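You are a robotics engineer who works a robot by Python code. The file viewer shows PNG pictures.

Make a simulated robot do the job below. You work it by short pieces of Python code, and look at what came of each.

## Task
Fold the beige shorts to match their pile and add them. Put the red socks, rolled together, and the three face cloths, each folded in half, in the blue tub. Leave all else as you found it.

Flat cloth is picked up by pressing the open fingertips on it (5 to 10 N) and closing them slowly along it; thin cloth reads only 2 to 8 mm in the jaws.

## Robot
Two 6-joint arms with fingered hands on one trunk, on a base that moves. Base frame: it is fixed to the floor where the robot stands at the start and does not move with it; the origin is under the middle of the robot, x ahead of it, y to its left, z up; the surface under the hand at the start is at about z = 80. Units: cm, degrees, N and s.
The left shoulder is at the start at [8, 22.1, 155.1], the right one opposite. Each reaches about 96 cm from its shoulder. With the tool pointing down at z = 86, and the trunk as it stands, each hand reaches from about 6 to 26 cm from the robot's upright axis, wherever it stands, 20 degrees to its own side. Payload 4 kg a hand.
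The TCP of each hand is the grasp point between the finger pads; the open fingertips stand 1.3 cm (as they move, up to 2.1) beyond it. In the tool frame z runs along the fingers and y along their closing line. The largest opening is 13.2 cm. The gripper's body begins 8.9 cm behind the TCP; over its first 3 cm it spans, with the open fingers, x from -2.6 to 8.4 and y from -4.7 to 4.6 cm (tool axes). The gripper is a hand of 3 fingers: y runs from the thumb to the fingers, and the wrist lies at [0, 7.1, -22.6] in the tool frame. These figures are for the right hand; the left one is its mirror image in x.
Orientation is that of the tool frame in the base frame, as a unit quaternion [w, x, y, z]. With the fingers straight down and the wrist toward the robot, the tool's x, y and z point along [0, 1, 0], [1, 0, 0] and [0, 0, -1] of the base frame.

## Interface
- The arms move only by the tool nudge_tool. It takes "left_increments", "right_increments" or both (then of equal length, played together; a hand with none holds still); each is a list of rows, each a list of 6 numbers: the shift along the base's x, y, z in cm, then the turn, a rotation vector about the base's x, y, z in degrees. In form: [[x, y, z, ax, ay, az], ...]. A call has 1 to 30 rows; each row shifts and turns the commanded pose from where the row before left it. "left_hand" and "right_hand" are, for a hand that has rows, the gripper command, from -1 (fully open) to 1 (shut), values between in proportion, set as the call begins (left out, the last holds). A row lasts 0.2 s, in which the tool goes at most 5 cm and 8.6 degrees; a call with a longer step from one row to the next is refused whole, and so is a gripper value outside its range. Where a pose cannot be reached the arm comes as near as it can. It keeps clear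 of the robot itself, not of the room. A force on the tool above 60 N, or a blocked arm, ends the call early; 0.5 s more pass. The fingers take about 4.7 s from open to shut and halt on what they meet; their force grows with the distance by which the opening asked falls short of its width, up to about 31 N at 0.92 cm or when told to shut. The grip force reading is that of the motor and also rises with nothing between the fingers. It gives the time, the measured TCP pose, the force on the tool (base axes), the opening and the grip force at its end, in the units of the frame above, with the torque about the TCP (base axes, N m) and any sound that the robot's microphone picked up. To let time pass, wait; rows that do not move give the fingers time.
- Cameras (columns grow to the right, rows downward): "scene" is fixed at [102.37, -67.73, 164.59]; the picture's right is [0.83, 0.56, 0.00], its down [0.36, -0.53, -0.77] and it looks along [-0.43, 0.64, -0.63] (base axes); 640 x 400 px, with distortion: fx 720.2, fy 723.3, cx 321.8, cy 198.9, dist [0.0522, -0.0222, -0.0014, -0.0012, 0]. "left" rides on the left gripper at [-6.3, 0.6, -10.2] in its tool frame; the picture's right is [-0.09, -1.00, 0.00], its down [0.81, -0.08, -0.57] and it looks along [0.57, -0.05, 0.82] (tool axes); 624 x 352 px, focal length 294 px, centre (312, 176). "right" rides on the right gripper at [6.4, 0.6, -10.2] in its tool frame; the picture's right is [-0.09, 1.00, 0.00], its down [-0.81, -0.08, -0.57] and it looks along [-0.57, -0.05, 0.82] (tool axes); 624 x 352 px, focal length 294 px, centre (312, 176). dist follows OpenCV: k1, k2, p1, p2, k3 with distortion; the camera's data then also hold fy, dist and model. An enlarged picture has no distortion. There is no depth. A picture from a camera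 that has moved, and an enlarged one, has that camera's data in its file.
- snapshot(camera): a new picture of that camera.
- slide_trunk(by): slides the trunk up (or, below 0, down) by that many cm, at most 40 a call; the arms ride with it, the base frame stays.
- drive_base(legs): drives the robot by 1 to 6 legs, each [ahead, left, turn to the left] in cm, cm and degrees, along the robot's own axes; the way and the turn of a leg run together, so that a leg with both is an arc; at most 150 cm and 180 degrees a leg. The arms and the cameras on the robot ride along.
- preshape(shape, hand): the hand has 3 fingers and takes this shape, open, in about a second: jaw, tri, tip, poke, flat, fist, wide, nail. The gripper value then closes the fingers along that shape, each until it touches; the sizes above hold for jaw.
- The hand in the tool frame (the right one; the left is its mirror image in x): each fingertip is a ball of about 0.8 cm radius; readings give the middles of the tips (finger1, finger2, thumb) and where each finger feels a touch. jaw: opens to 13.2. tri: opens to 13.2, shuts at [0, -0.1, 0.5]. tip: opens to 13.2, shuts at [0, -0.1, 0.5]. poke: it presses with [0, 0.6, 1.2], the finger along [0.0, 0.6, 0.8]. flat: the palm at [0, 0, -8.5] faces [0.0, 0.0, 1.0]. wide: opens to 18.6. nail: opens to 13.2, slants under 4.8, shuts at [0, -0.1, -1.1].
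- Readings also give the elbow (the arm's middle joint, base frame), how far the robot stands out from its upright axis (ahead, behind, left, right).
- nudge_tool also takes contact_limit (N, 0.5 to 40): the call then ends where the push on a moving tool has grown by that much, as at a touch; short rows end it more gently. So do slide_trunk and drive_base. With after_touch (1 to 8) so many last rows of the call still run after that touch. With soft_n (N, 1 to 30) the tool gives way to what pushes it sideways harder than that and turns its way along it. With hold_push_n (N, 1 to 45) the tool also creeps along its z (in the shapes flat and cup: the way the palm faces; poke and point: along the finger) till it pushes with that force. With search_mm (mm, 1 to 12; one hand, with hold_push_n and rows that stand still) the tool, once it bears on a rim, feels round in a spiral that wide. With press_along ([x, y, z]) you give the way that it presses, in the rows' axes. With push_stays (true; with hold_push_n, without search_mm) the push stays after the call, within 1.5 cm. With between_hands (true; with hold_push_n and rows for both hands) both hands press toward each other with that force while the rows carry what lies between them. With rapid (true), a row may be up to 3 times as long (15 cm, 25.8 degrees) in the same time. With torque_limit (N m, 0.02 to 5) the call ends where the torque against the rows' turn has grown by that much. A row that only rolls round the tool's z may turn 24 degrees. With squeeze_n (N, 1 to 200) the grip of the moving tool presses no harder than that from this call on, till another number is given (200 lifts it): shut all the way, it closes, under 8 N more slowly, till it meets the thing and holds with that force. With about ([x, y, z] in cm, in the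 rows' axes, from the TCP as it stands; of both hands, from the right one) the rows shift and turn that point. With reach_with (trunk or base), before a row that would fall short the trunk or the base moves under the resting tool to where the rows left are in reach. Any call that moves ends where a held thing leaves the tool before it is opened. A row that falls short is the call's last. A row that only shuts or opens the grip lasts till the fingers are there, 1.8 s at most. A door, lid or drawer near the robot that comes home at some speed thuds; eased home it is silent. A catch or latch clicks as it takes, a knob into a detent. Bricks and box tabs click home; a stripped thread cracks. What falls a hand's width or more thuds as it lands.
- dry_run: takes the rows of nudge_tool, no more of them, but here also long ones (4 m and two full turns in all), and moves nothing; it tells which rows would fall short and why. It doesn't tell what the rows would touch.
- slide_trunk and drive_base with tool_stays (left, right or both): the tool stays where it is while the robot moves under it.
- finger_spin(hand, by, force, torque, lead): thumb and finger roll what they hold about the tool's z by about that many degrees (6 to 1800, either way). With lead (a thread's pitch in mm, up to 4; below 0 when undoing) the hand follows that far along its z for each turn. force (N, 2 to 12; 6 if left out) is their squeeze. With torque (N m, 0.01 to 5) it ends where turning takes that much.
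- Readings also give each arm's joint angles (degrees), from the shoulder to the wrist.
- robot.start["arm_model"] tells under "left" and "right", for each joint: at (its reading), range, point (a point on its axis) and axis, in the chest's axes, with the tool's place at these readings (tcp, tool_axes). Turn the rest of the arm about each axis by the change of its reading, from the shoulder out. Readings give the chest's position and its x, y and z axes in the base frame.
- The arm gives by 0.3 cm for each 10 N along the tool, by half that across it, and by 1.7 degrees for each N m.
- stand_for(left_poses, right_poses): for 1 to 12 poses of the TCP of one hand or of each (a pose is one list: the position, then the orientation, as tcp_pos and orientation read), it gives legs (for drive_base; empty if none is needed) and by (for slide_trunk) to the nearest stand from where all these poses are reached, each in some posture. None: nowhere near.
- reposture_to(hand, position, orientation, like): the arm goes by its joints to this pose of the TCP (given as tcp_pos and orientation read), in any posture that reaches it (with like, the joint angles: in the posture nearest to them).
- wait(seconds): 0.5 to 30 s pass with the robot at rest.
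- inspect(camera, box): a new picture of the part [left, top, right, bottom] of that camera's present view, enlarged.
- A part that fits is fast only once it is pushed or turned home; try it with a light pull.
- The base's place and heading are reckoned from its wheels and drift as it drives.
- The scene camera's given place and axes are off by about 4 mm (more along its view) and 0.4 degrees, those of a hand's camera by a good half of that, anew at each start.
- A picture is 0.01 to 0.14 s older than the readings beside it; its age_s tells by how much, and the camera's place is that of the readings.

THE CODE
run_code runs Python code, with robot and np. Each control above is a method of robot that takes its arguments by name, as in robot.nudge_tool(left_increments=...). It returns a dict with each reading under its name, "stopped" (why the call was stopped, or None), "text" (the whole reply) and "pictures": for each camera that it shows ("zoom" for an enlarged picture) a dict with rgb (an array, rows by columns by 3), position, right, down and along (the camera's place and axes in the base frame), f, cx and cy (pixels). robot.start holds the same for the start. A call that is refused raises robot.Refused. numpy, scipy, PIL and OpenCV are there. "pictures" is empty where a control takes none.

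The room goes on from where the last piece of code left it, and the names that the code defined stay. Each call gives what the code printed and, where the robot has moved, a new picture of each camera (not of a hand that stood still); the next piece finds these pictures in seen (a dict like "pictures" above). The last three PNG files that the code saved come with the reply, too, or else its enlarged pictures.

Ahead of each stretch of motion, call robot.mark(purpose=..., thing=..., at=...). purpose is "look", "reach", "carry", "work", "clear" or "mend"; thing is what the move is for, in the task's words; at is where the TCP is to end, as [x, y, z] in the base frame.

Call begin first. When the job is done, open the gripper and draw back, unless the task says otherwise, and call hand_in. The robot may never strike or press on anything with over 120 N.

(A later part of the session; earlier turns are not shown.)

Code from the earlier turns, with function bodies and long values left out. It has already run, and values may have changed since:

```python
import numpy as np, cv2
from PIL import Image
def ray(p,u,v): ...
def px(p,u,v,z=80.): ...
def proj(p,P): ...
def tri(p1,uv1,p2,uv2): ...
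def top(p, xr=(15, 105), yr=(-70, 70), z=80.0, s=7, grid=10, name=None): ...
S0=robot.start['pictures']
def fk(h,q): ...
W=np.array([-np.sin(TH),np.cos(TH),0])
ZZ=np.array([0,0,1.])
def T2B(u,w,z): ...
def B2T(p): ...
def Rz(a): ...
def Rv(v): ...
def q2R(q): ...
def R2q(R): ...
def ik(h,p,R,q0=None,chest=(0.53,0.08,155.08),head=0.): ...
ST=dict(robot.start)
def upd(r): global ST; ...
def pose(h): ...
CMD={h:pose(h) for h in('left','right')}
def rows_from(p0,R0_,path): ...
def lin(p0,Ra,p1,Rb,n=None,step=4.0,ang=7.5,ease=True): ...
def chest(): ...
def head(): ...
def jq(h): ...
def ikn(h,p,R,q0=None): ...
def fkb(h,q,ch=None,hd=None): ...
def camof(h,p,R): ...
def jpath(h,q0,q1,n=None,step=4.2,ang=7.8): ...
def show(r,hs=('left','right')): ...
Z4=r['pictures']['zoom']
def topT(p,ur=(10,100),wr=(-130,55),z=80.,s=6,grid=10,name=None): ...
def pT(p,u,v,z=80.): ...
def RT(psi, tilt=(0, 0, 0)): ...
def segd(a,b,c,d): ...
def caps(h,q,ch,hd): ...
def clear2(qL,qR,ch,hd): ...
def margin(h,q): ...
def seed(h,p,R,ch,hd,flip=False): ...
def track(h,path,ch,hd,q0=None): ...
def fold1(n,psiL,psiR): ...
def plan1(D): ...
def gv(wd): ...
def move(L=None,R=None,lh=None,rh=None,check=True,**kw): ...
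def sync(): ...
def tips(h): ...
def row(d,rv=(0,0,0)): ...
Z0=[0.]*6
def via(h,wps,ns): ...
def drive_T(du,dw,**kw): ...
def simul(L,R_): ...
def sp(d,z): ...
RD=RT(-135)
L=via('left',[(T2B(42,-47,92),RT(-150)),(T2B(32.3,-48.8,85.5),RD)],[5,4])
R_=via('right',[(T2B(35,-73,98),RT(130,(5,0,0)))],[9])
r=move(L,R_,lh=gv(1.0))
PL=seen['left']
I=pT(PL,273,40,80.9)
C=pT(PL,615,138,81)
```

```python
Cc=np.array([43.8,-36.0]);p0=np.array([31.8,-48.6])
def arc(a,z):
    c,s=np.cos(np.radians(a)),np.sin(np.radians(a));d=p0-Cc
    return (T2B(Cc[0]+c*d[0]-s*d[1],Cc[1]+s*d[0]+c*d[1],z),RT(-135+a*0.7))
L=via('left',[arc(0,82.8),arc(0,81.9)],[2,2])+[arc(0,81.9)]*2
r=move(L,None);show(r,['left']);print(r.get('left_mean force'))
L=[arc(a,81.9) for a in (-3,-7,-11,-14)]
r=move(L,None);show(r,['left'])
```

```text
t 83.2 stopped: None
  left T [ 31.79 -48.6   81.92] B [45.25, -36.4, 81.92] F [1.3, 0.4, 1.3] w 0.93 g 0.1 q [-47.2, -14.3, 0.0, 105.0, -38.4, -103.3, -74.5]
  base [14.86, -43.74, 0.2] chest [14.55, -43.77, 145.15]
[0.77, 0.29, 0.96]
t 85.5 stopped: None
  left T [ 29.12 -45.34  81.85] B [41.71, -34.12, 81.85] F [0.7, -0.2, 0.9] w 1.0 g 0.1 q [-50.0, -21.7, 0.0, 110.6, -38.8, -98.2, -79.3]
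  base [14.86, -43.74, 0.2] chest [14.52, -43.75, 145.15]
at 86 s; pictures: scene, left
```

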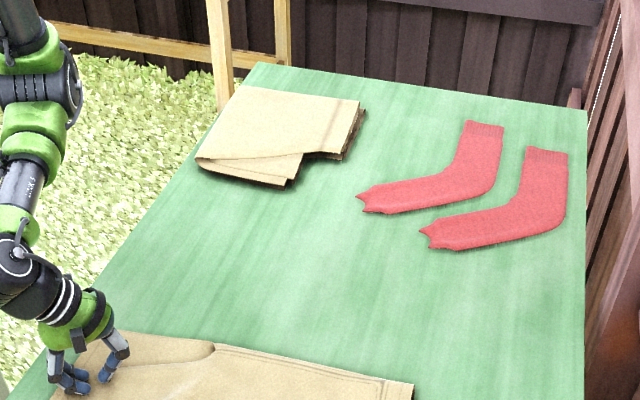

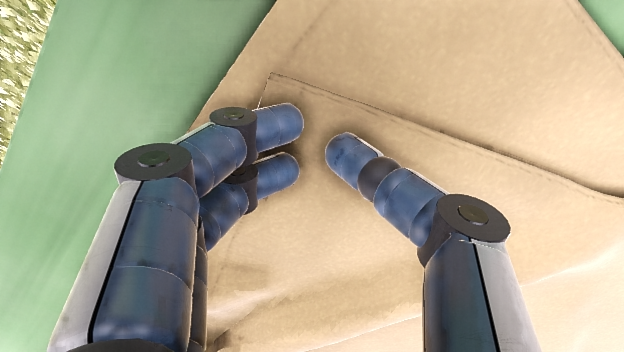

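```python
a=topT(seen['left'],ur=(15,50),wr=(-70,-28),s=20,grid=5,z=80.7,name='a.png')
r=robot.snapshot(camera='right');a=topT(r['pictures']['right'],ur=(15,80),wr=(-85,-25),s=12,grid=5,z=80.6,name='b.png')
a=topT(seen['scene'],ur=(15,50),wr=(-60,-25),s=16,grid=5,z=80.6,name='c.png')
```

```text
at 86 s; pictures: a.png, b.png, c.png
```

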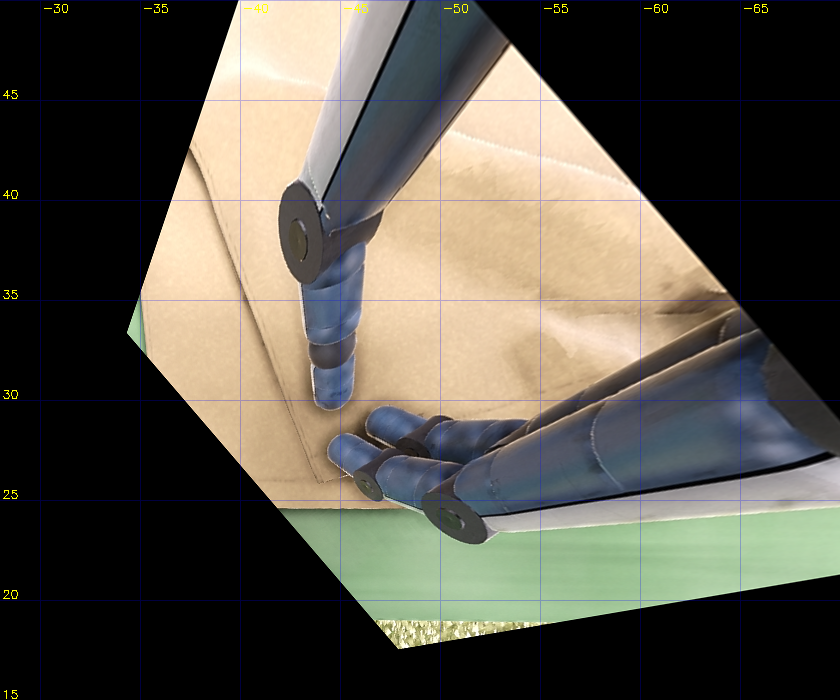

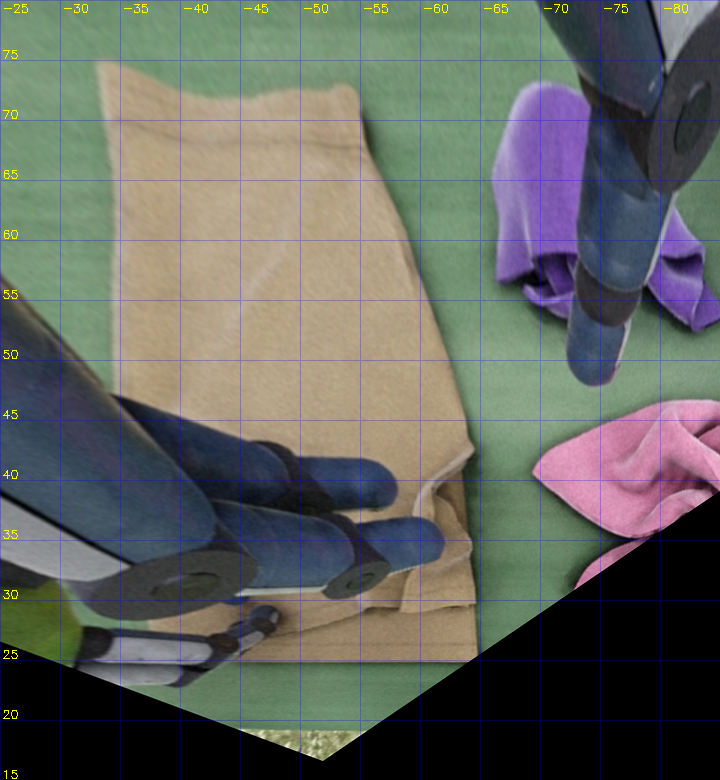

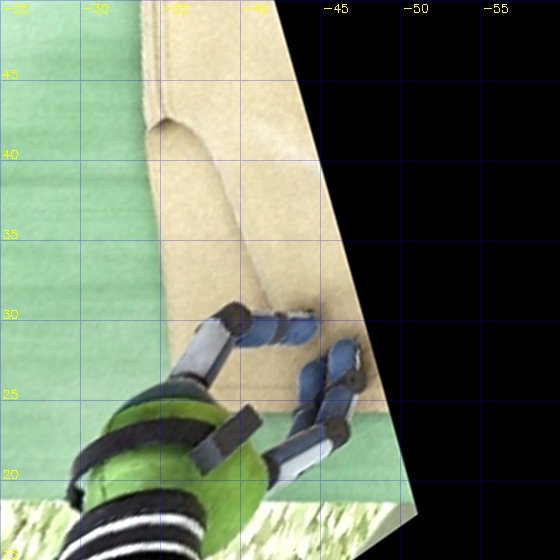

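```python
L=[arc(a,81.9) for a in (-18,-22,-26,-30,-32.5)]
L+=lin(*L[-1],T2B(28,-38,92),RT(-140),n=3)
r=move(L,None);show(r,['left'])
r=robot.snapshot(camera='right');PRb=r['pictures']['right'];a=topT(PRb,ur=(15,80),wr=(-85,-25),s=12,grid=5,z=80.8,name='b.png')
r=robot.snapshot(camera='left');PLb=r['pictures']['left'];a=topT(PLb,ur=(15,50),wr=(-70,-28),s=20,grid=5,z=80.8,name='a.png')
```

```text
t 87.9 stopped: None
  left T [ 27.95 -37.91  92.05] B [38.3, -27.42, 92.05] F [-0.3, -0.4, -0.8] w 0.95 g 0.1 q [-44.4, -33.6, 0.0, 134.6, -40.9, -106.1, -87.4]
  base [14.86, -43.74, 0.2] chest [14.5, -43.71, 145.14]
at 88 s; pictures: scene, left, b.png, a.png
```

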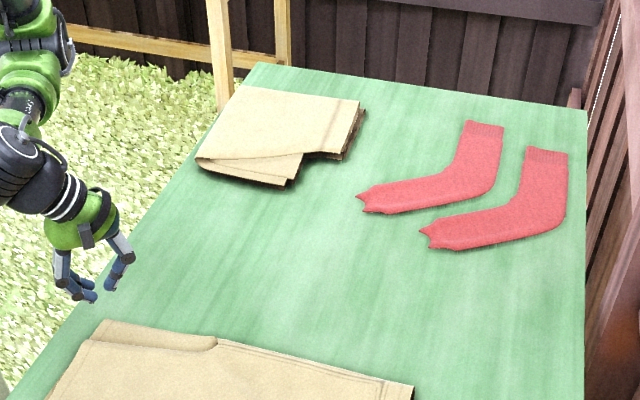

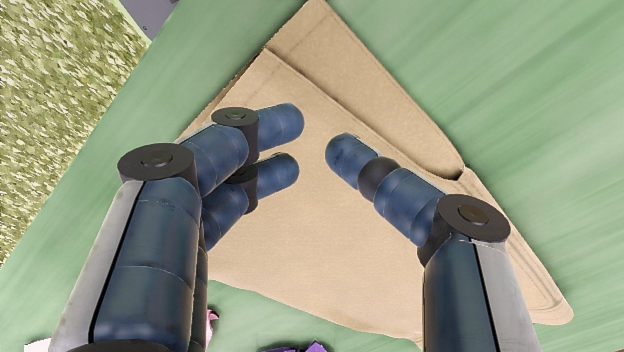

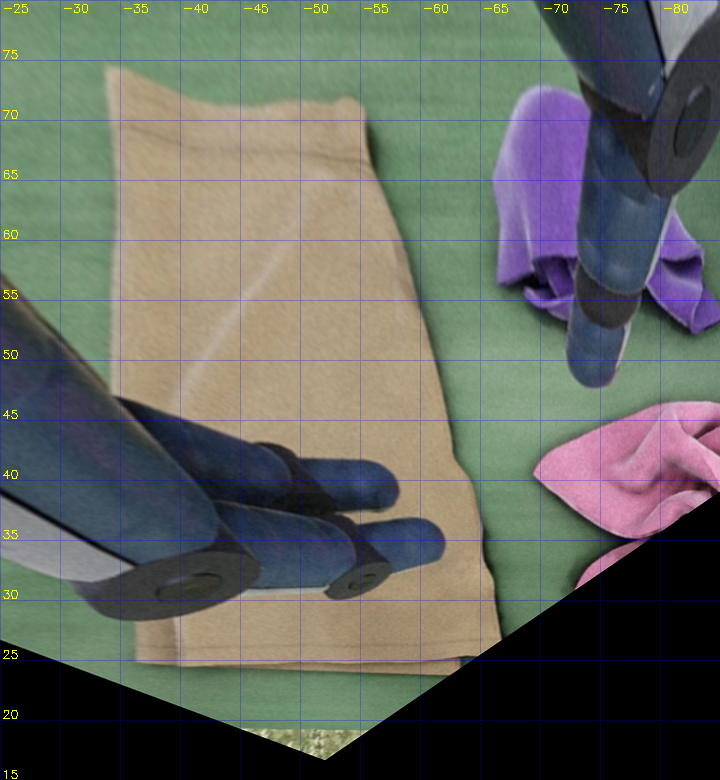

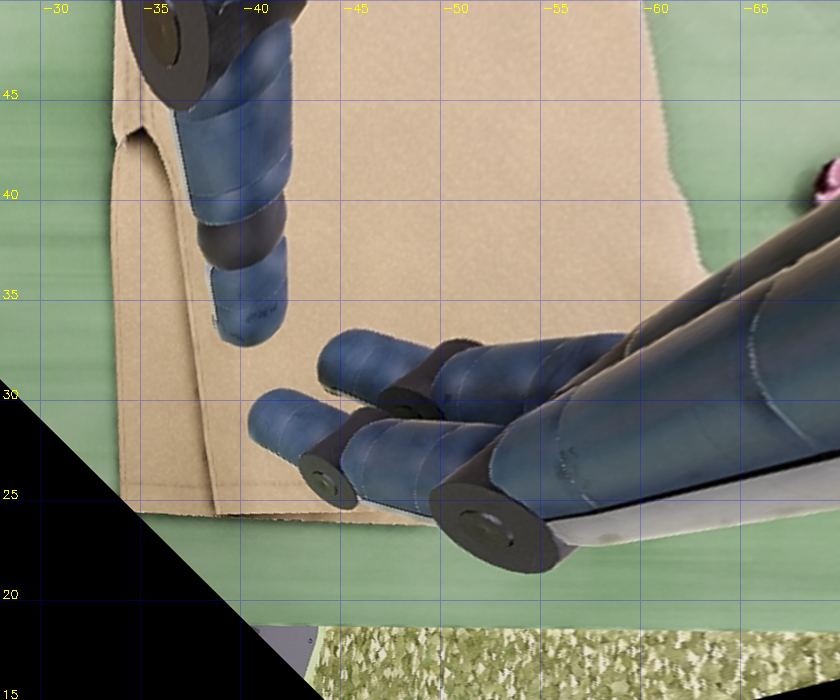

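```python
gL=T2B(44.7,-38.2,85.5);gR=T2B(44.7,-57.6,85.5)
robot.mark(purpose='reach',thing='beige shorts (cross-fold line)',at=gR.tolist())
r=upd(robot.slide_trunk(by=10));sync()
r=upd(robot.drive_base(legs=[[0,0,18-ST['robot x, y, heading'][2]]]));sync();show(r)
qL,eL=track('left',[(gL,RT(0))],chest(),head());qR,eR=track('right',[(gR,RT(0))],chest(),head())
print(qL.round(0),eL,qR.round(0),eR,clear2(qL[0],qR[0],chest(),head()))
n=max(len(jpath('left',jq('left'),qL[0])),len(jpath('right',jq('right'),qR[0])))
pl=jpath('left',jq('left'),qL[0],n);pr=jpath('right',jq('right'),qR[0],n)
for i in range(0,n,2):
    t=(i+1)/n
    print(B2T(pl[i][0]).round(0),B2T(pr[i][0]).round(0),round(clear2(jq('left')+(qL[0]-jq('left'))*t,jq('right')+(qR[0]-jq('right'))*t,chest(),head())))
print(robot.dry_run(left_increments=rows_from(*CMD['left'],pl),right_increments=rows_from(*CMD['right'],pr))['text'])
```

```text
t 91.1 stopped: None
  left T [ 24.24 -30.03 101.95] B [32.33, -21.07, 101.95] F [0.2, -0.1, -1.1] w 0.95 g 0.0 q [-44.5, -33.4, 0.0, 134.4, -41.0, -106.3, -87.4]
  right T [ 41.52 -61.32 107.99] B [58.44, -45.49, 107.99] F [-0.6, -0.2, -0.1] w 6.58 g 0.0 q [-17.8, -9.4, 0.0, 128.7, -24.9, -91.6, -135.9]
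  base [14.56, -44.0, 17.6] chest [14.52, -43.72, 155.11]
[[ -17.   15.    0.   60.   13. -114.   19.]] [1.46179402e-11] [[ -14.   14.    0.   62.   10. -115.   15.]] [0.09332929] 0.5892309532689053
[ 25. -31. 100.] [ 42. -60. 107.] 14
[ 26. -34.  97.] [ 43. -57. 104.] 13
[ 28. -36.  95.] [ 44. -55. 102.] 11
[ 31. -38.  92.] [ 45. -54. 100.] 10
[ 33. -39.  91.] [ 46. -53.  97.] 9
[ 35. -40.  89.] [ 47. -52.  95.] 8
[ 38. -40.  87.] [ 48. -53.  93.] 6
[ 40. -40.  86.] [ 48. -53.  91.] 4
[ 42. -40.  86.] [ 48. -54.  88.] 3
[ 43. -39.  85.] [ 47. -56.  87.] 1
[ 45. -38.  85.] [ 45. -58.  85.] 1
every row is in reach
left fingertips at the last pose, as now bent (base frame): [[55.9, -23.2, 85.0], [55.2, -21.0, 85.1], [53.0, -22.9, 85.2]]
right fingertips at the last pose, as now bent (base frame): [[63.8, -38.5, 85.0], [64.6, -40.8, 85.0], [56.3, -42.2, 85.1]]
at 91 s; pictures: scene, right, left
```

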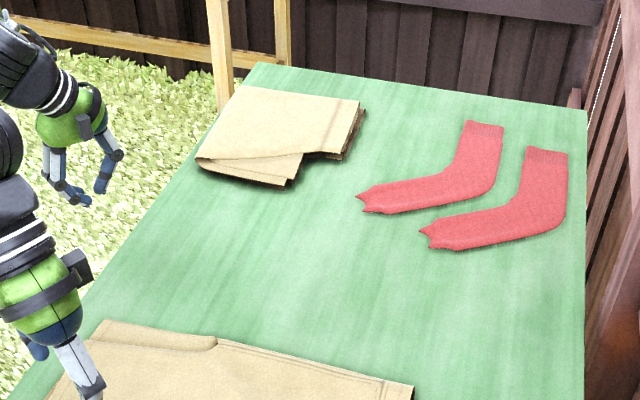

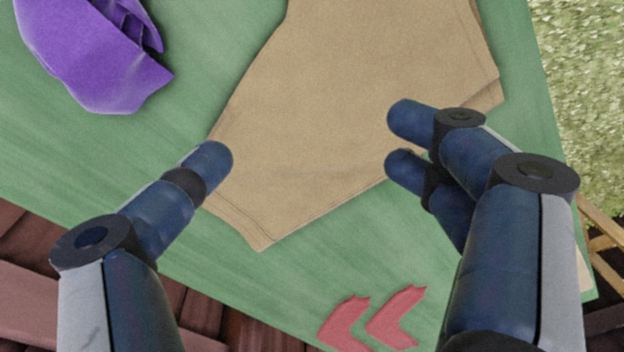

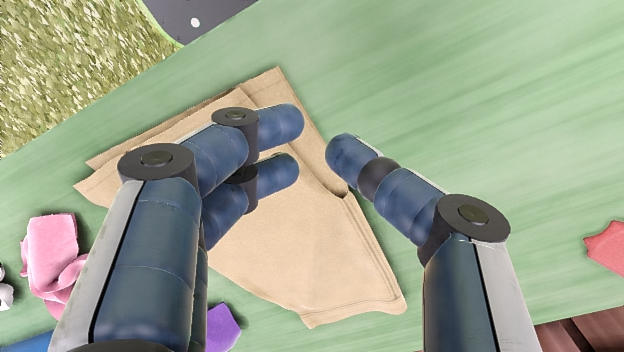

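```python
a=topT(seen['left'],ur=(15,80),wr=(-75,-25),s=12,grid=5,z=80.7,name='a.png')
gL=T2B(44.7,-38.0,84.3);gR=T2B(44.7,-57.9,84.3)
qL,eL=track('left',[(gL,RT(0))],chest(),head());qR,eR=track('right',[(gR,RT(0))],chest(),head())
n=max(len(jpath('left',jq('left'),qL[0])),len(jpath('right',jq('right'),qR[0])))
pl=jpath('left',jq('left'),qL[0],n);pr=jpath('right',jq('right'),qR[0],n)
pl=[(p+ZZ*2.5*np.sin(np.pi*(i+1)/n)*0.6,R) for i,(p,R) in enumerate(pl)]
print(min(p[2] for p,_ in pl))
try:
    r=move(pl,pr,gv(6.6),gv(6.6))
except RuntimeError:
    pl=jpath('left',jq('left'),qL[0],n); r=move(pl,pr,gv(6.6),gv(6.6))
show(r)
```

```text
84.29999999949193
t 96.0 stopped: None
  left T [ 44.76 -38.03  84.26] B [54.32, -22.34, 84.26] F [-0.4, -0.5, -0.4] w 6.53 g 0.0 q [-17.4, 15.1, 0.0, 59.1, 12.2, -112.1, 18.5]
  right T [ 44.62 -57.92  84.31] B [60.34, -41.3, 84.31] F [-1.0, 0.0, -0.3] w 6.58 g 0.1 q [-13.9, 13.8, 0.0, 61.0, 9.3, -113.6, 14.3]
  base [14.56, -44.0, 17.6] chest [14.77, -43.64, 155.11]
at 96 s; pictures: scene, right, left, a.png
```

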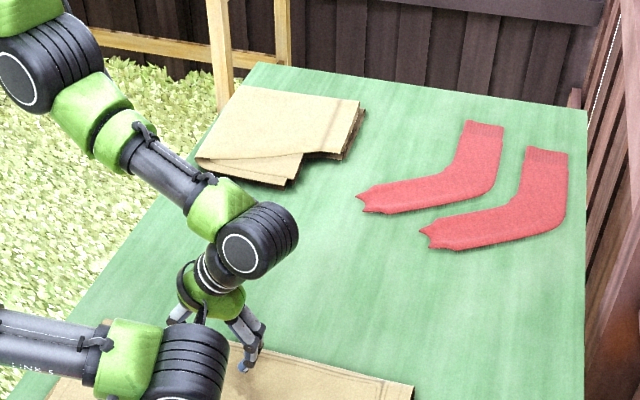

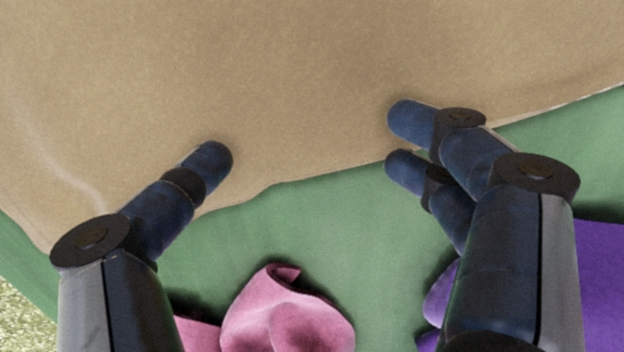

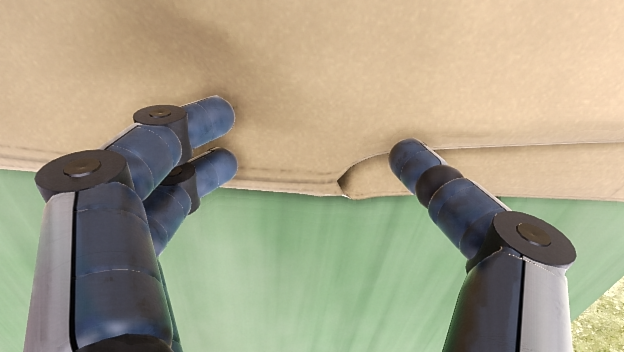

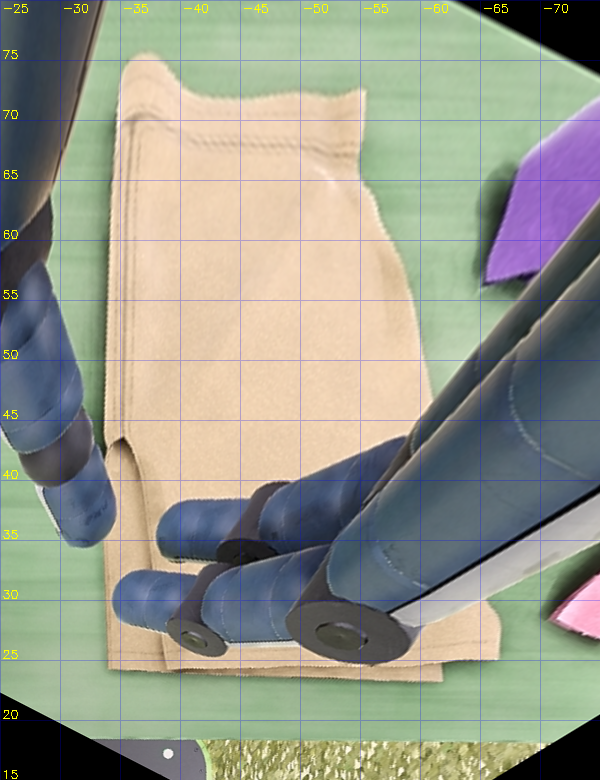

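```python
a=topT(seen['right'],ur=(20,65),wr=(-72,-48),s=16,grid=5,z=80.7,name='a.png')
a=topT(seen['left'],ur=(25,60),wr=(-45,-25),s=16,grid=5,z=80.7,name='b.png')
for sep in (19,18,17.5,17,16):
    L=[(T2B(44.7,-37.6,82),RT(0))];R_=[(T2B(44.7,-37.6-sep,82),RT(0))]
    L+=[(L[0][0]+T2B(-5,0,28),RT(0,(0,-50,0)))];R_+=[(R_[0][0]+T2B(-5,0,28),RT(0,(0,-50,0)))]
    print(sep,robot.dry_run(left_increments=rows_from(*CMD['left'],L),right_increments=rows_from(*CMD['right'],R_))['text'].split('\n')[0][:200])
```

```text
19 every row is in reach
18 every row is in reach
17.5 every row is in reach
17 every row is in reach
16 every row is in reach
at 96 s; pictures: scene, a.png, b.png
```

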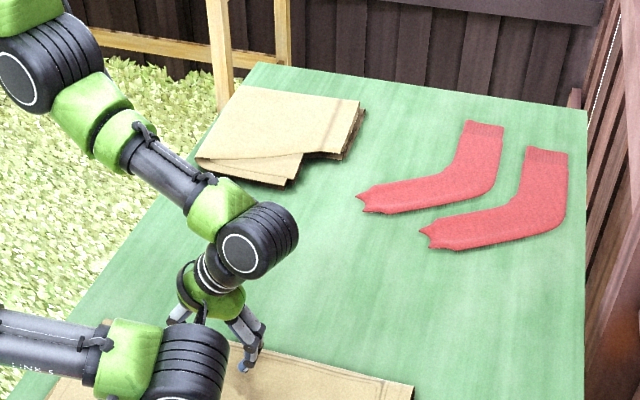

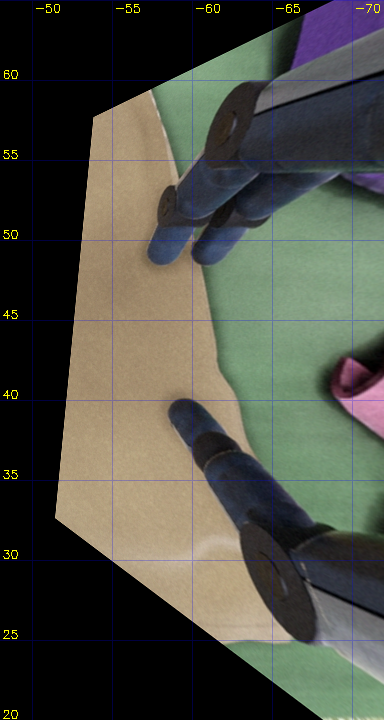

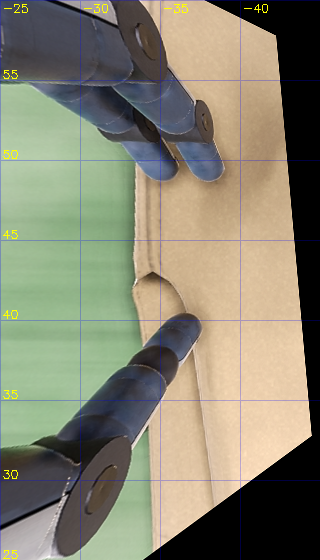

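```python
gL=T2B(44.7,-37.7,82.7);gR=T2B(44.7,-55.9,82.7)
r=move(lin(*CMD['left'],gL,RT(0),n=2),lin(*CMD['right'],gR,RT(0),n=2))
r=upd(robot.nudge_tool(left_increments=[Z0]*6,right_increments=[Z0]*6,hold_push_n=9));sync();show(r)
r=upd(robot.nudge_tool(left_increments=[Z0]*16,right_increments=[Z0]*16,left_hand=1,right_hand=1,hold_push_n=9));sync();show(r)
```

```text
t 98.5 stopped: None
  left T [ 44.62 -37.71  81.75] B [54.09, -22.08, 81.75] F [0.7, 0.2, 7.4] w 6.55 g 0.1 q [-17.0, 17.3, 0.0, 51.3, 11.5, -106.5, 16.8]
  right T [ 44.82 -55.87  81.72] B [59.89, -39.29, 81.72] F [-1.8, -1.6, 9.4] w 6.55 g 0.0 q [-16.2, 17.8, 0.0, 50.3, 10.6, -106.5, 15.1]
  base [14.56, -44.0, 17.6] chest [14.55, -43.72, 155.14]
t 105.9 stopped: None
  left T [ 44.78 -37.78  81.81] B [54.26, -22.09, 81.81] F [1.3, 1.0, 9.2] w 0.75 g 30.8 q [-17.0, 17.5, 0.0, 51.0, 11.6, -106.6, 16.9]
  right T [ 44.83 -55.83  81.71] B [59.89, -39.24, 81.71] F [-1.1, 0.1, 9.1] w 0.82 g 30.5 q [-16.1, 18.1, 0.0, 49.9, 10.7, -106.6, 15.0]
  base [14.56, -44.0, 17.6] chest [14.58, -43.69, 155.12]
at 106 s; pictures: scene, right, left
```

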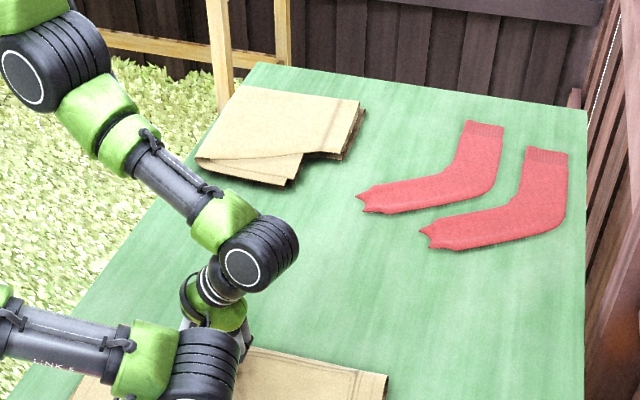

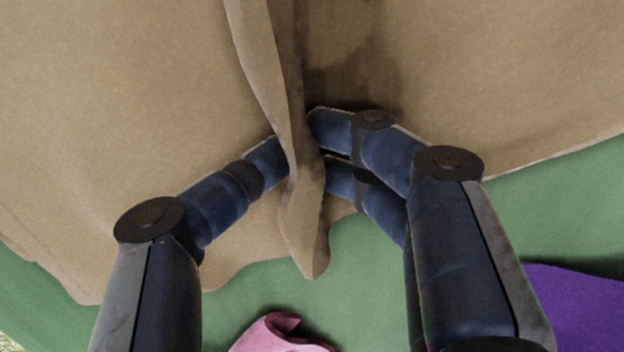

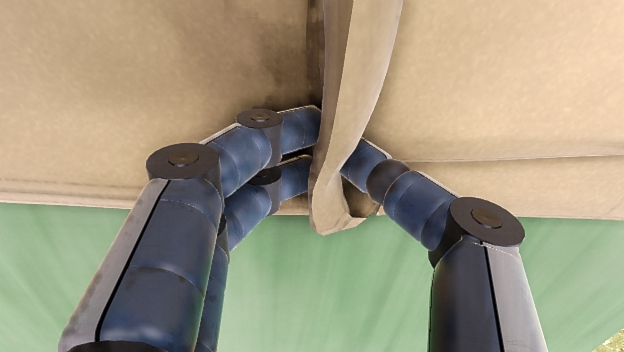

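```python
def both(wps,ns,wl,wr):
    L=via('left',[(T2B(u,wl+dw,z),RT(0,(0,-t,0))) for u,dw,z,t in wps],ns)
    R_=via('right',[(T2B(u,wr+dw,z),RT(0,(0,-t,0))) for u,dw,z,t in wps],ns)
    return L,R_
L,R_=both([(44.8,0,85,4),(46,0,97,28),(50,1,107,46),(58,3,111,54)],[2,4,4,3],-37.75,-55.85)
simul(L,R_)
robot.mark(purpose='carry',thing='beige shorts to their pile, folding them across',at=T2B(21,11.8,84.5).tolist())
r=move(L,R_);show(r)
```

```text
err 0.0 0.0 margin 2 1 clr [-1, -1, -1, -1, -1, -1, -1, -1, -1, -1, -1, -1, -1]
t 109.1 stopped: None
  left T [ 57.88 -34.64 110.64] B [65.75, -15.06, 110.64] F [-0.6, -1.9, -1.9] w 0.75 g 30.4 q [-16.2, 1.3, 0.0, 115.7, -3.9, -103.9, 15.6]
  right T [ 57.92 -52.84 110.58] B [71.41, -32.36, 110.58] F [-2.2, -0.1, -2.5] w 0.78 g 31.0 q [-23.9, 4.1, 0.0, 112.1, -5.9, -103.5, 21.3]
  base [14.56, -44.0, 17.6] chest [14.71, -43.62, 155.11]
at 109 s; pictures: scene, right, left
```

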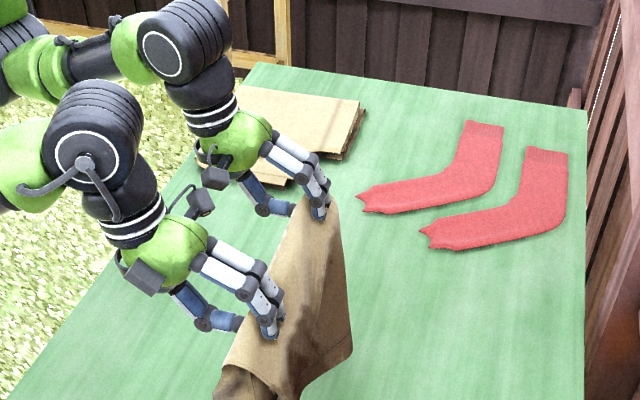

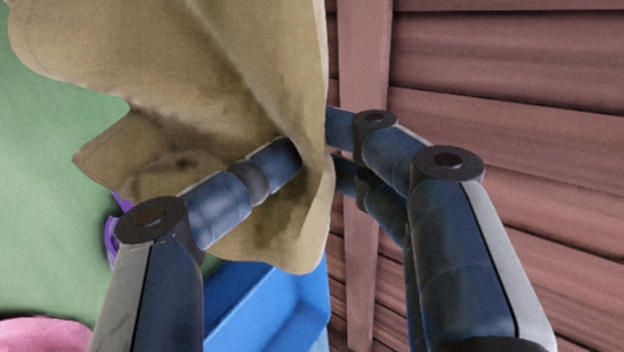

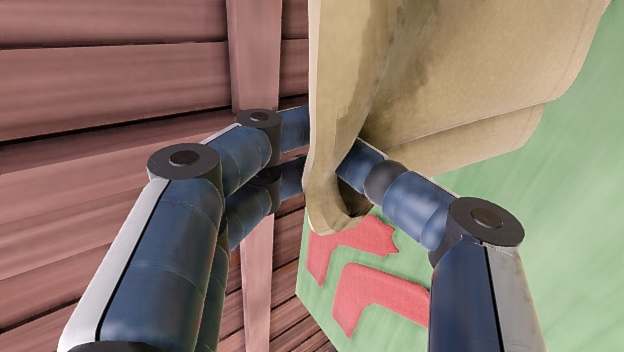

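```python
r=drive_T(-14,64.5);show(r)
```

```text
t 115.7 stopped: None
  left T [ 44.12  29.03 110.61] B [32.99, 41.24, 110.61] F [-0.6, -1.6, -1.8] w 0.75 g 31.3 q [-16.3, 1.5, 0.0, 115.5, -3.9, -103.8, 15.6]
  right T [ 44.16  10.84 110.59] B [38.65, 23.96, 110.59] F [-2.3, -0.3, -2.4] w 0.78 g 30.7 q [-23.8, 4.2, 0.0, 112.0, -5.8, -103.4, 21.2]
  base [-18.29, 12.53, 17.2] chest [-18.19, 12.8, 155.11]
at 116 s; pictures: scene, right, left
```

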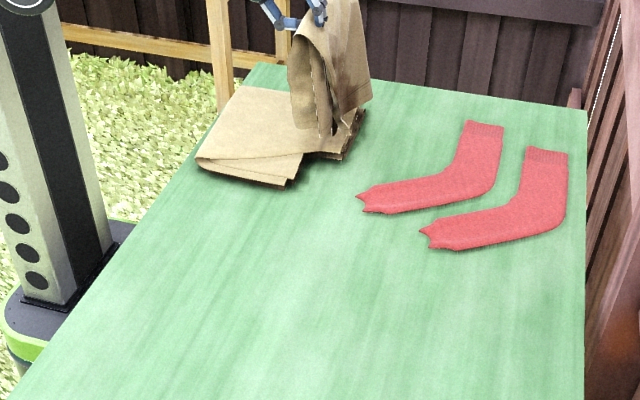

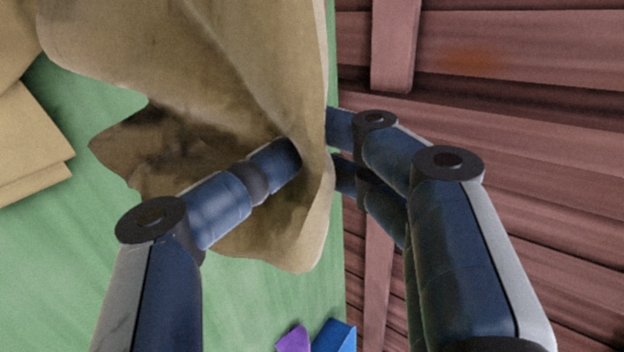

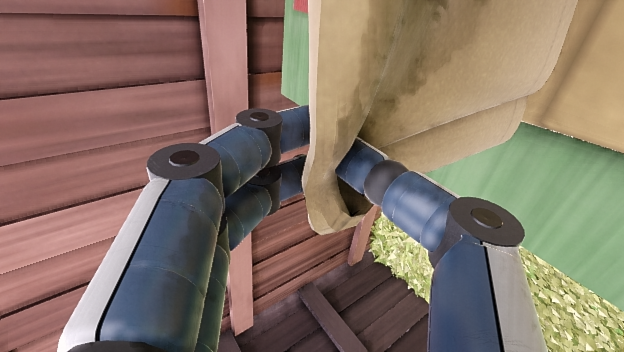

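```python
PL=seen['left'];PR=seen['right']
print('pile left edge',pT(PL,522,122,82.4),pT(PL,623,153,82.4),'far edge',pT(PL,528,97,82.4))
print('hem corners',pT(PR,74,155,81.8),pT(PR,72,177,81.6),pT(PR,22,80,81.8))
print('scene',pT(Z4,582,86,82.4),pT(Z4,190,35,82.4),pT(Z4,359,345,81.8),pT(Z4,330,365,81.6),pT(Z4,35,272,82.4),pT(Z4,516,258,82.4))
a=topT(PL,ur=(25,60),wr=(15,55),s=14,grid=5,z=82.4,name='a.png')
r=robot.inspect(camera='scene',box=[220,0,420,170]);Image.fromarray(r['pictures']['zoom']['rgb']).save('b.png')
print(proj(r['pictures']['zoom'],np.array(tips('right'))))
```

```text
pile left edge [45.2 33.2 82.4] [37.3 32.7 82.4] far edge [45.8 30.8 82.4]
hem corners [42.   3.9 81.8] [40.8  1.8 81.6] [41.7 11.4 81.8]
scene [47.5 34.  82.4] [20.8 33.  82.4] [41.8  4.8 81.8] [40.7  2.9 81.6] [21.8  5.4 82.4] [48.3 14.5 82.4]
[[322.15919477  43.09716621]
 [314.60443652  57.39655579]
 [296.47001793  65.82075156]]
at 118 s; pictures: a.png, b.png
```

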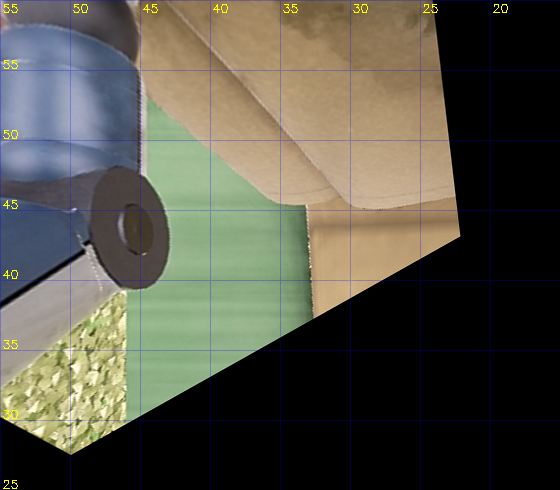

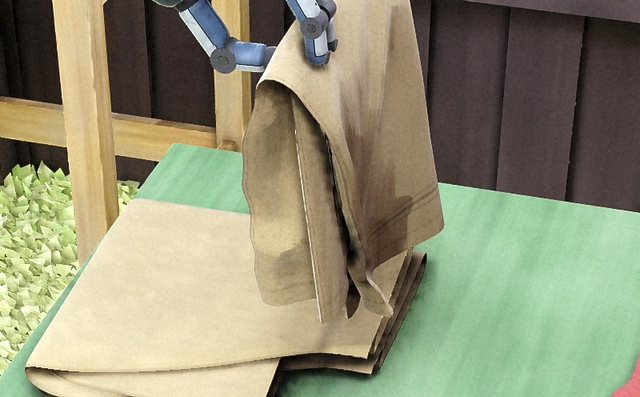

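```python
Zs=r['pictures']['zoom']
def on_w(p,uv,w):
    o,d=ray(p,*uv); t=(w-o@W)/(d@W); return B2T(o+t*d).round(1)
print('waist L',on_w(Zs,(443,232),33.8),'waist R',on_w(Zs,(390,315),12),'hem R low',on_w(Zs,(320,321),6),'hem top',on_w(Zs,(262,303),4))
def both2(wps,ns):
    L=via('left',[(T2B(u-0.3,wl,z),Rz(2)@RT(0,(0,-t,0))) for u,wl,z,t in wps],ns)
    R_=via('right',[(T2B(u+0.3,wl-18.2,z),Rz(2)@RT(0,(0,-t,0))) for u,wl,z,t in wps],ns)
    return L,R_
L,R_=both2([(49.5,29,108,54),(50,29,105.5,54),(44.5,28.7,99,54),(35,28.3,91,56),(28,28.0,87.3,58)],[3,2,5,7,5])
simul(L,R_)
r=move(L,R_);show(r)
```

```text
waist L [50.2 33.8 83.4] waist R [50.7 12.  88.7] hem R low [46.7  6.  91.4] hem top [42.8  4.  93.6]
err 0.0 0.0 margin 14 14 clr [-1, -1, -1, -1, -1, -1, -1, -1, -1, -1, -1, -1, -1, -1, -1, -1, -1, -1, -1, -1, -1, -1]
t 123.1 stopped: None
  left T [27.68 27.71 87.43] B [17.76, 34.91, 87.43] F [2.0, -0.6, 0.1] w 0.75 g 30.9 q [-34.3, -21.5, 0.0, 94.8, -12.7, -59.2, 42.1]
  right T [28.28  9.52 87.37] B [23.96, 17.79, 87.37] F [-1.2, -1.0, -2.0] w 0.78 g 31.4 q [-36.9, -19.1, 0.0, 93.0, -11.7, -59.2, 39.0]
  base [-18.27, 12.48, 17.2] chest [-18.17, 12.31, 155.11]
at 123 s; pictures: scene, right, left
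```

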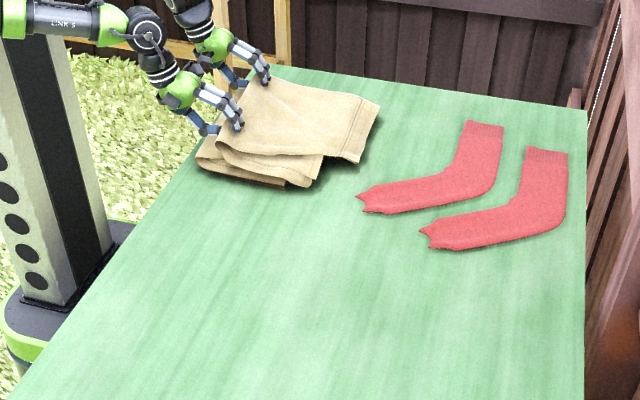

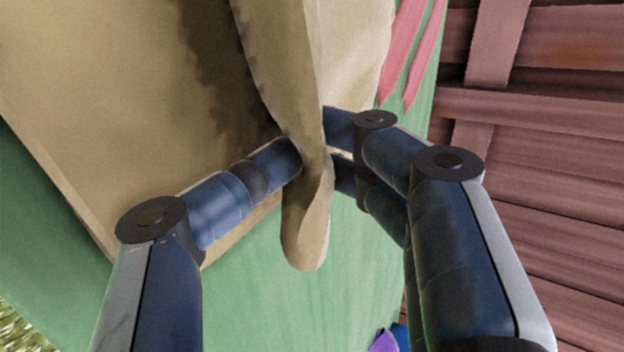

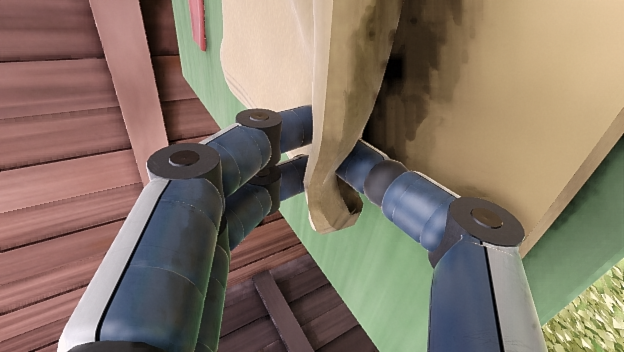

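```python
r=robot.inspect(camera='scene',box=[185,65,393,195]); Z=r['pictures']['zoom']
Image.fromarray(Z['rgb']).resize((1280,794),Image.BICUBIC).save('b.png')
topT(Z,ur=(15,58),wr=(-5,45),z=83.5,s=18,grid=5,name='a.png')
```

```text
at 123 s; pictures: b.png, a.png
```

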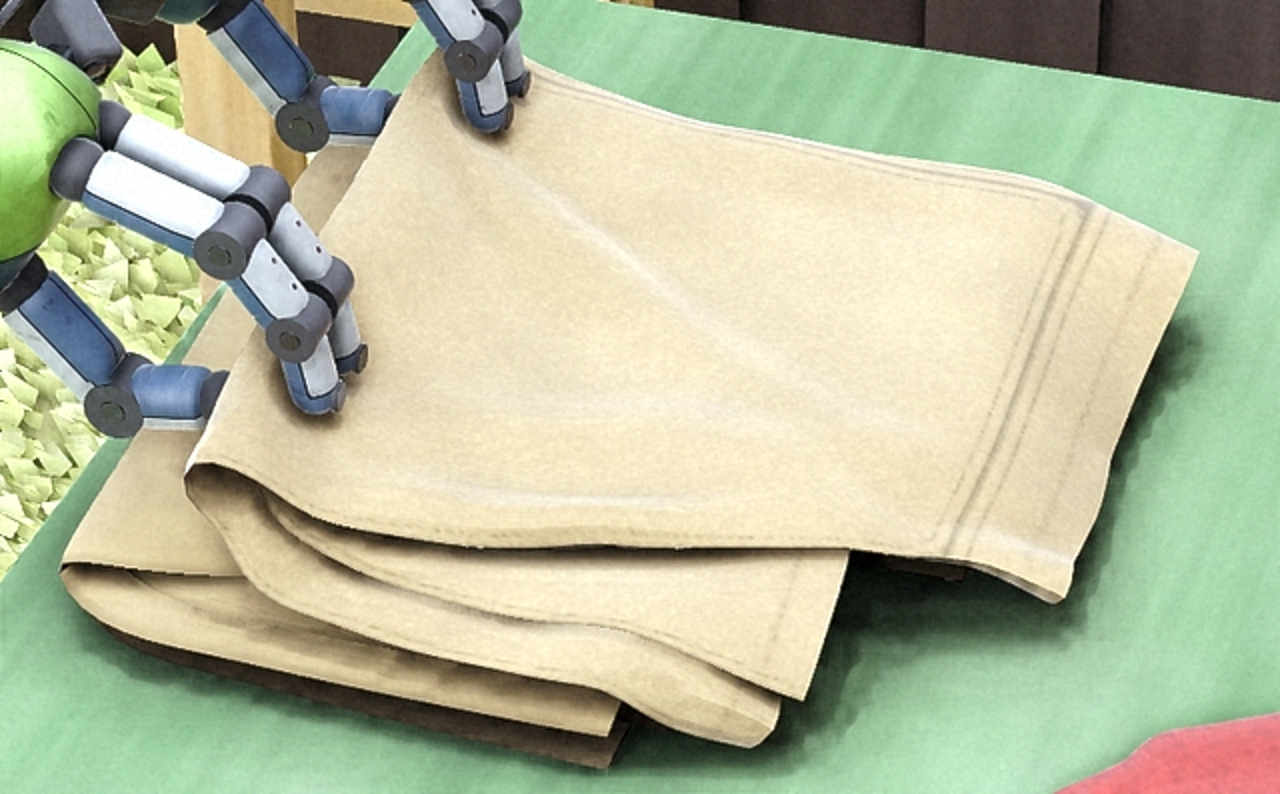

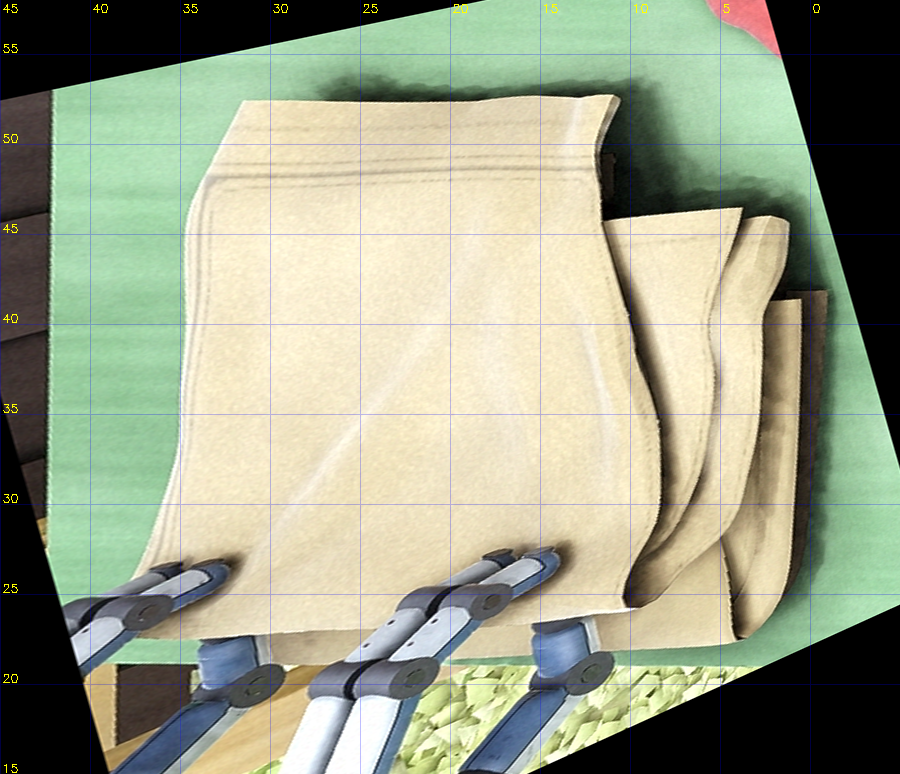

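```python
L,R_=both2([(23.6,27.8,86.0,62)],[4])
r=move(L,R_);show(r)
robot.mark(purpose='clear',thing='beige shorts',at=T2B(17,9.6,95).tolist())
L,R_=both2([(23.6,27.8,86.0,62),(23.4,27.8,86.4,62),(19.5,27.8,87.2,62),(17,27.8,94,55)],[3,3,4,3])
simul(L,R_)
r=move(L,R_,gv(4.5),gv(4.5));show(r)
r=robot.inspect(camera='scene',box=[185,65,393,195]); Z=r['pictures']['zoom']
Image.fromarray(Z['rgb']).resize((1280,794),Image.BICUBIC).save('b.png')
a=topT(Z,ur=(15,58),wr=(-5,45),z=84,s=18,grid=5,name='a.png')
```

```text
t 124.5 stopped: None
  left T [23.32 27.79 86.01] B [13.59, 33.64, 86.01] F [1.3, -0.8, 0.1] w 0.75 g 30.9 q [-44.5, -25.8, 0.0, 92.9, -19.9, -53.4, 56.8]
  right T [23.92  9.61 86.04] B [19.78, 16.53, 86.04] F [-1.8, -0.7, -2.0] w 0.78 g 31.0 q [-46.8, -23.3, 0.0, 91.4, -18.7, -53.3, 53.8]
  base [-18.27, 12.48, 17.2] chest [-18.22, 12.29, 155.11]
err 0.0 0.0 margin 31 33 clr [-1, -1, -1, -1, -1, -1, -1, -1, -1, -1, -1, -1, -1]
t 128.5 stopped: None
  left T [16.7  27.82 93.97] B [7.29, 31.62, 93.97] F [0.0, -0.5, -1.1] w 4.55 g 0.0 q [-56.5, -35.6, 0.0, 115.7, -13.1, -72.8, 62.2]
  right T [17.24  9.64 93.99] B [13.42, 14.5, 93.99] F [-2.4, -1.9, -1.4] w 4.65 g 0.0 q [-59.1, -32.3, 0.0, 114.0, -13.2, -73.9, 59.4]
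  base [-18.27, 12.48, 17.2] chest [-18.27, 12.28, 155.11]
at 129 s; pictures: scene, right, left, b.png, a.png
```

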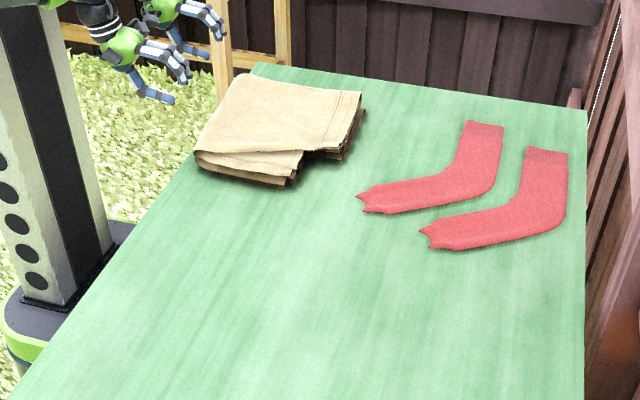

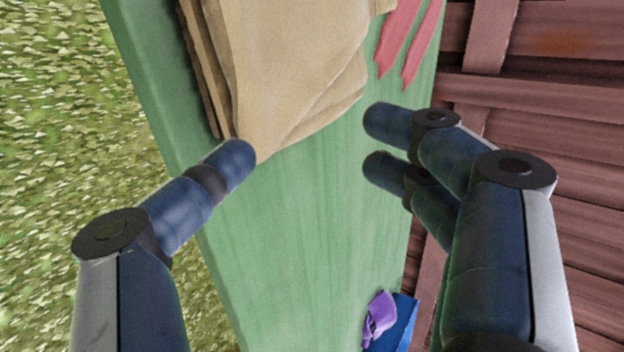

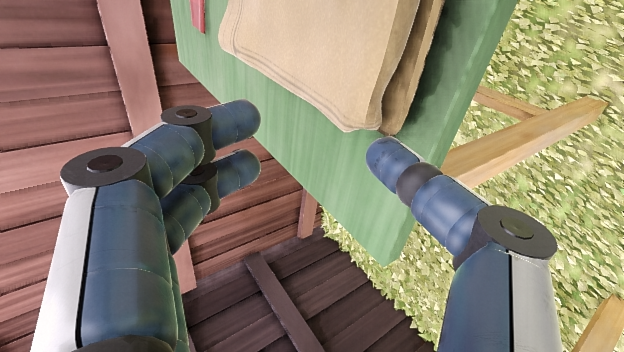

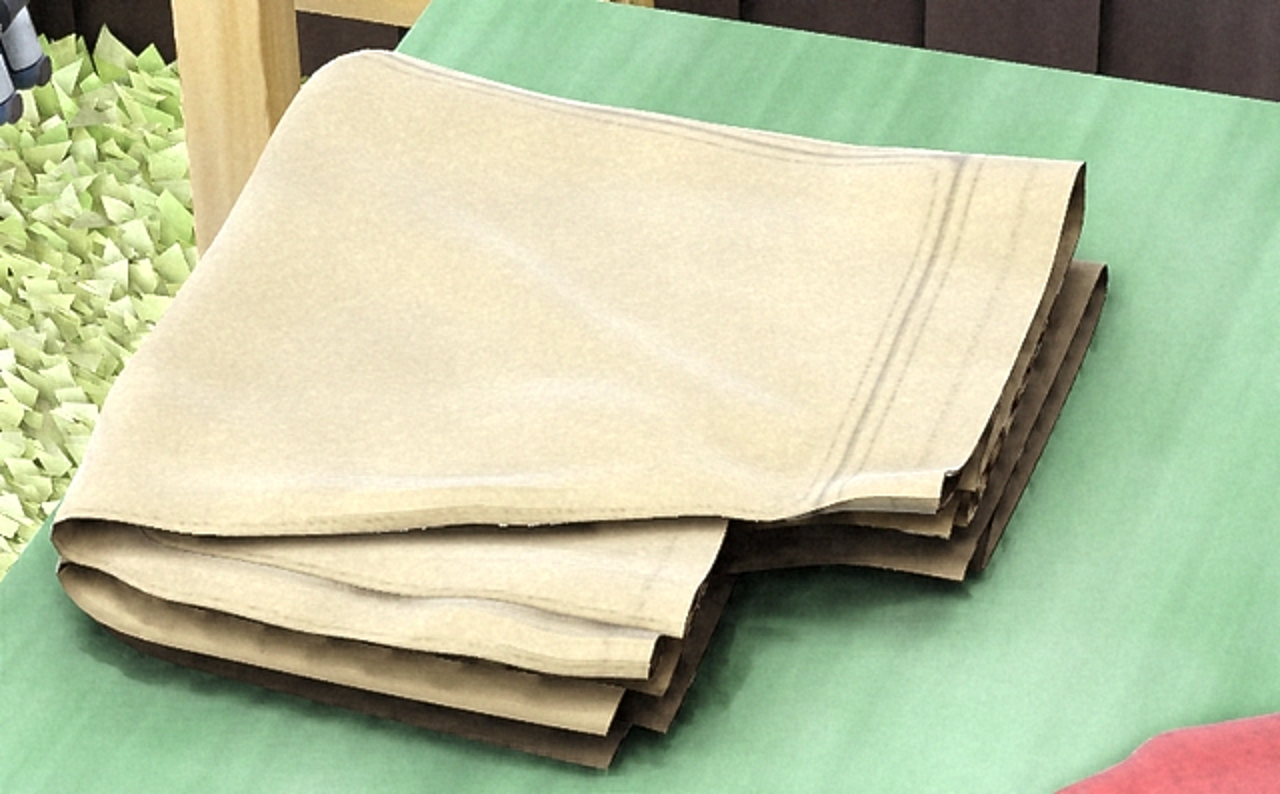

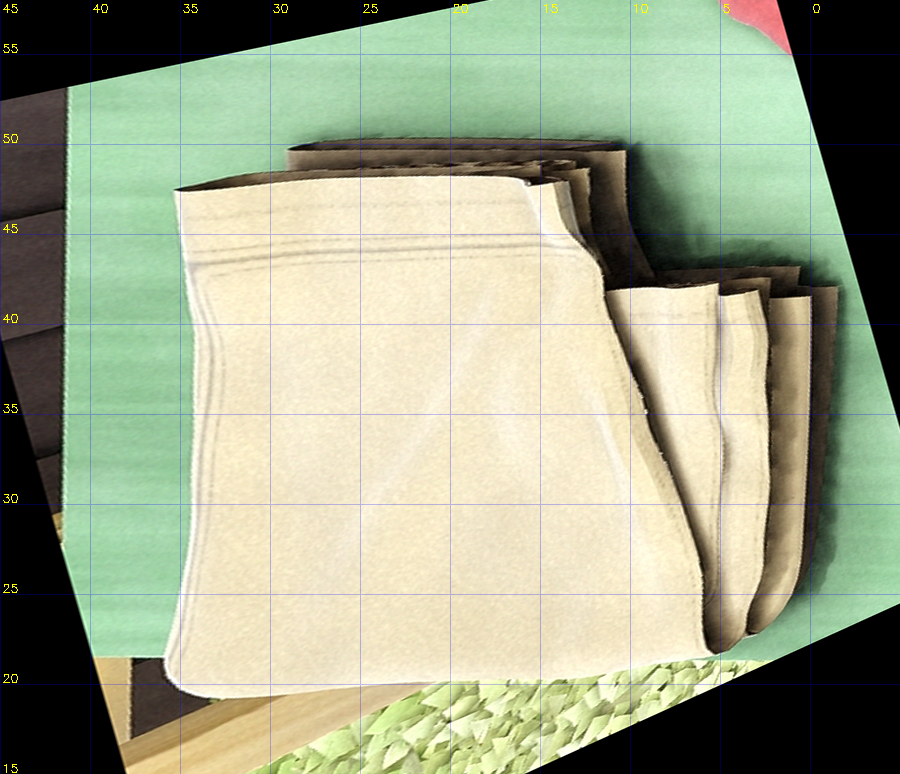

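```python
r=robot.inspect(camera='scene',box=[345,110,585,260]); ZS=r['pictures']['zoom']
Image.fromarray(ZS['rgb']).resize((1280,800),Image.BICUBIC).save('b.png')
a=topT(ZS,ur=(48,96),wr=(-12,42),z=80.6,s=18,grid=5,name='a.png')
a=topT(S0['left'],ur=(48,96),wr=(-12,42),z=80.6,s=18,grid=5,name='c.png')
```

```text
at 129 s; pictures: b.png, a.png, c.png
```

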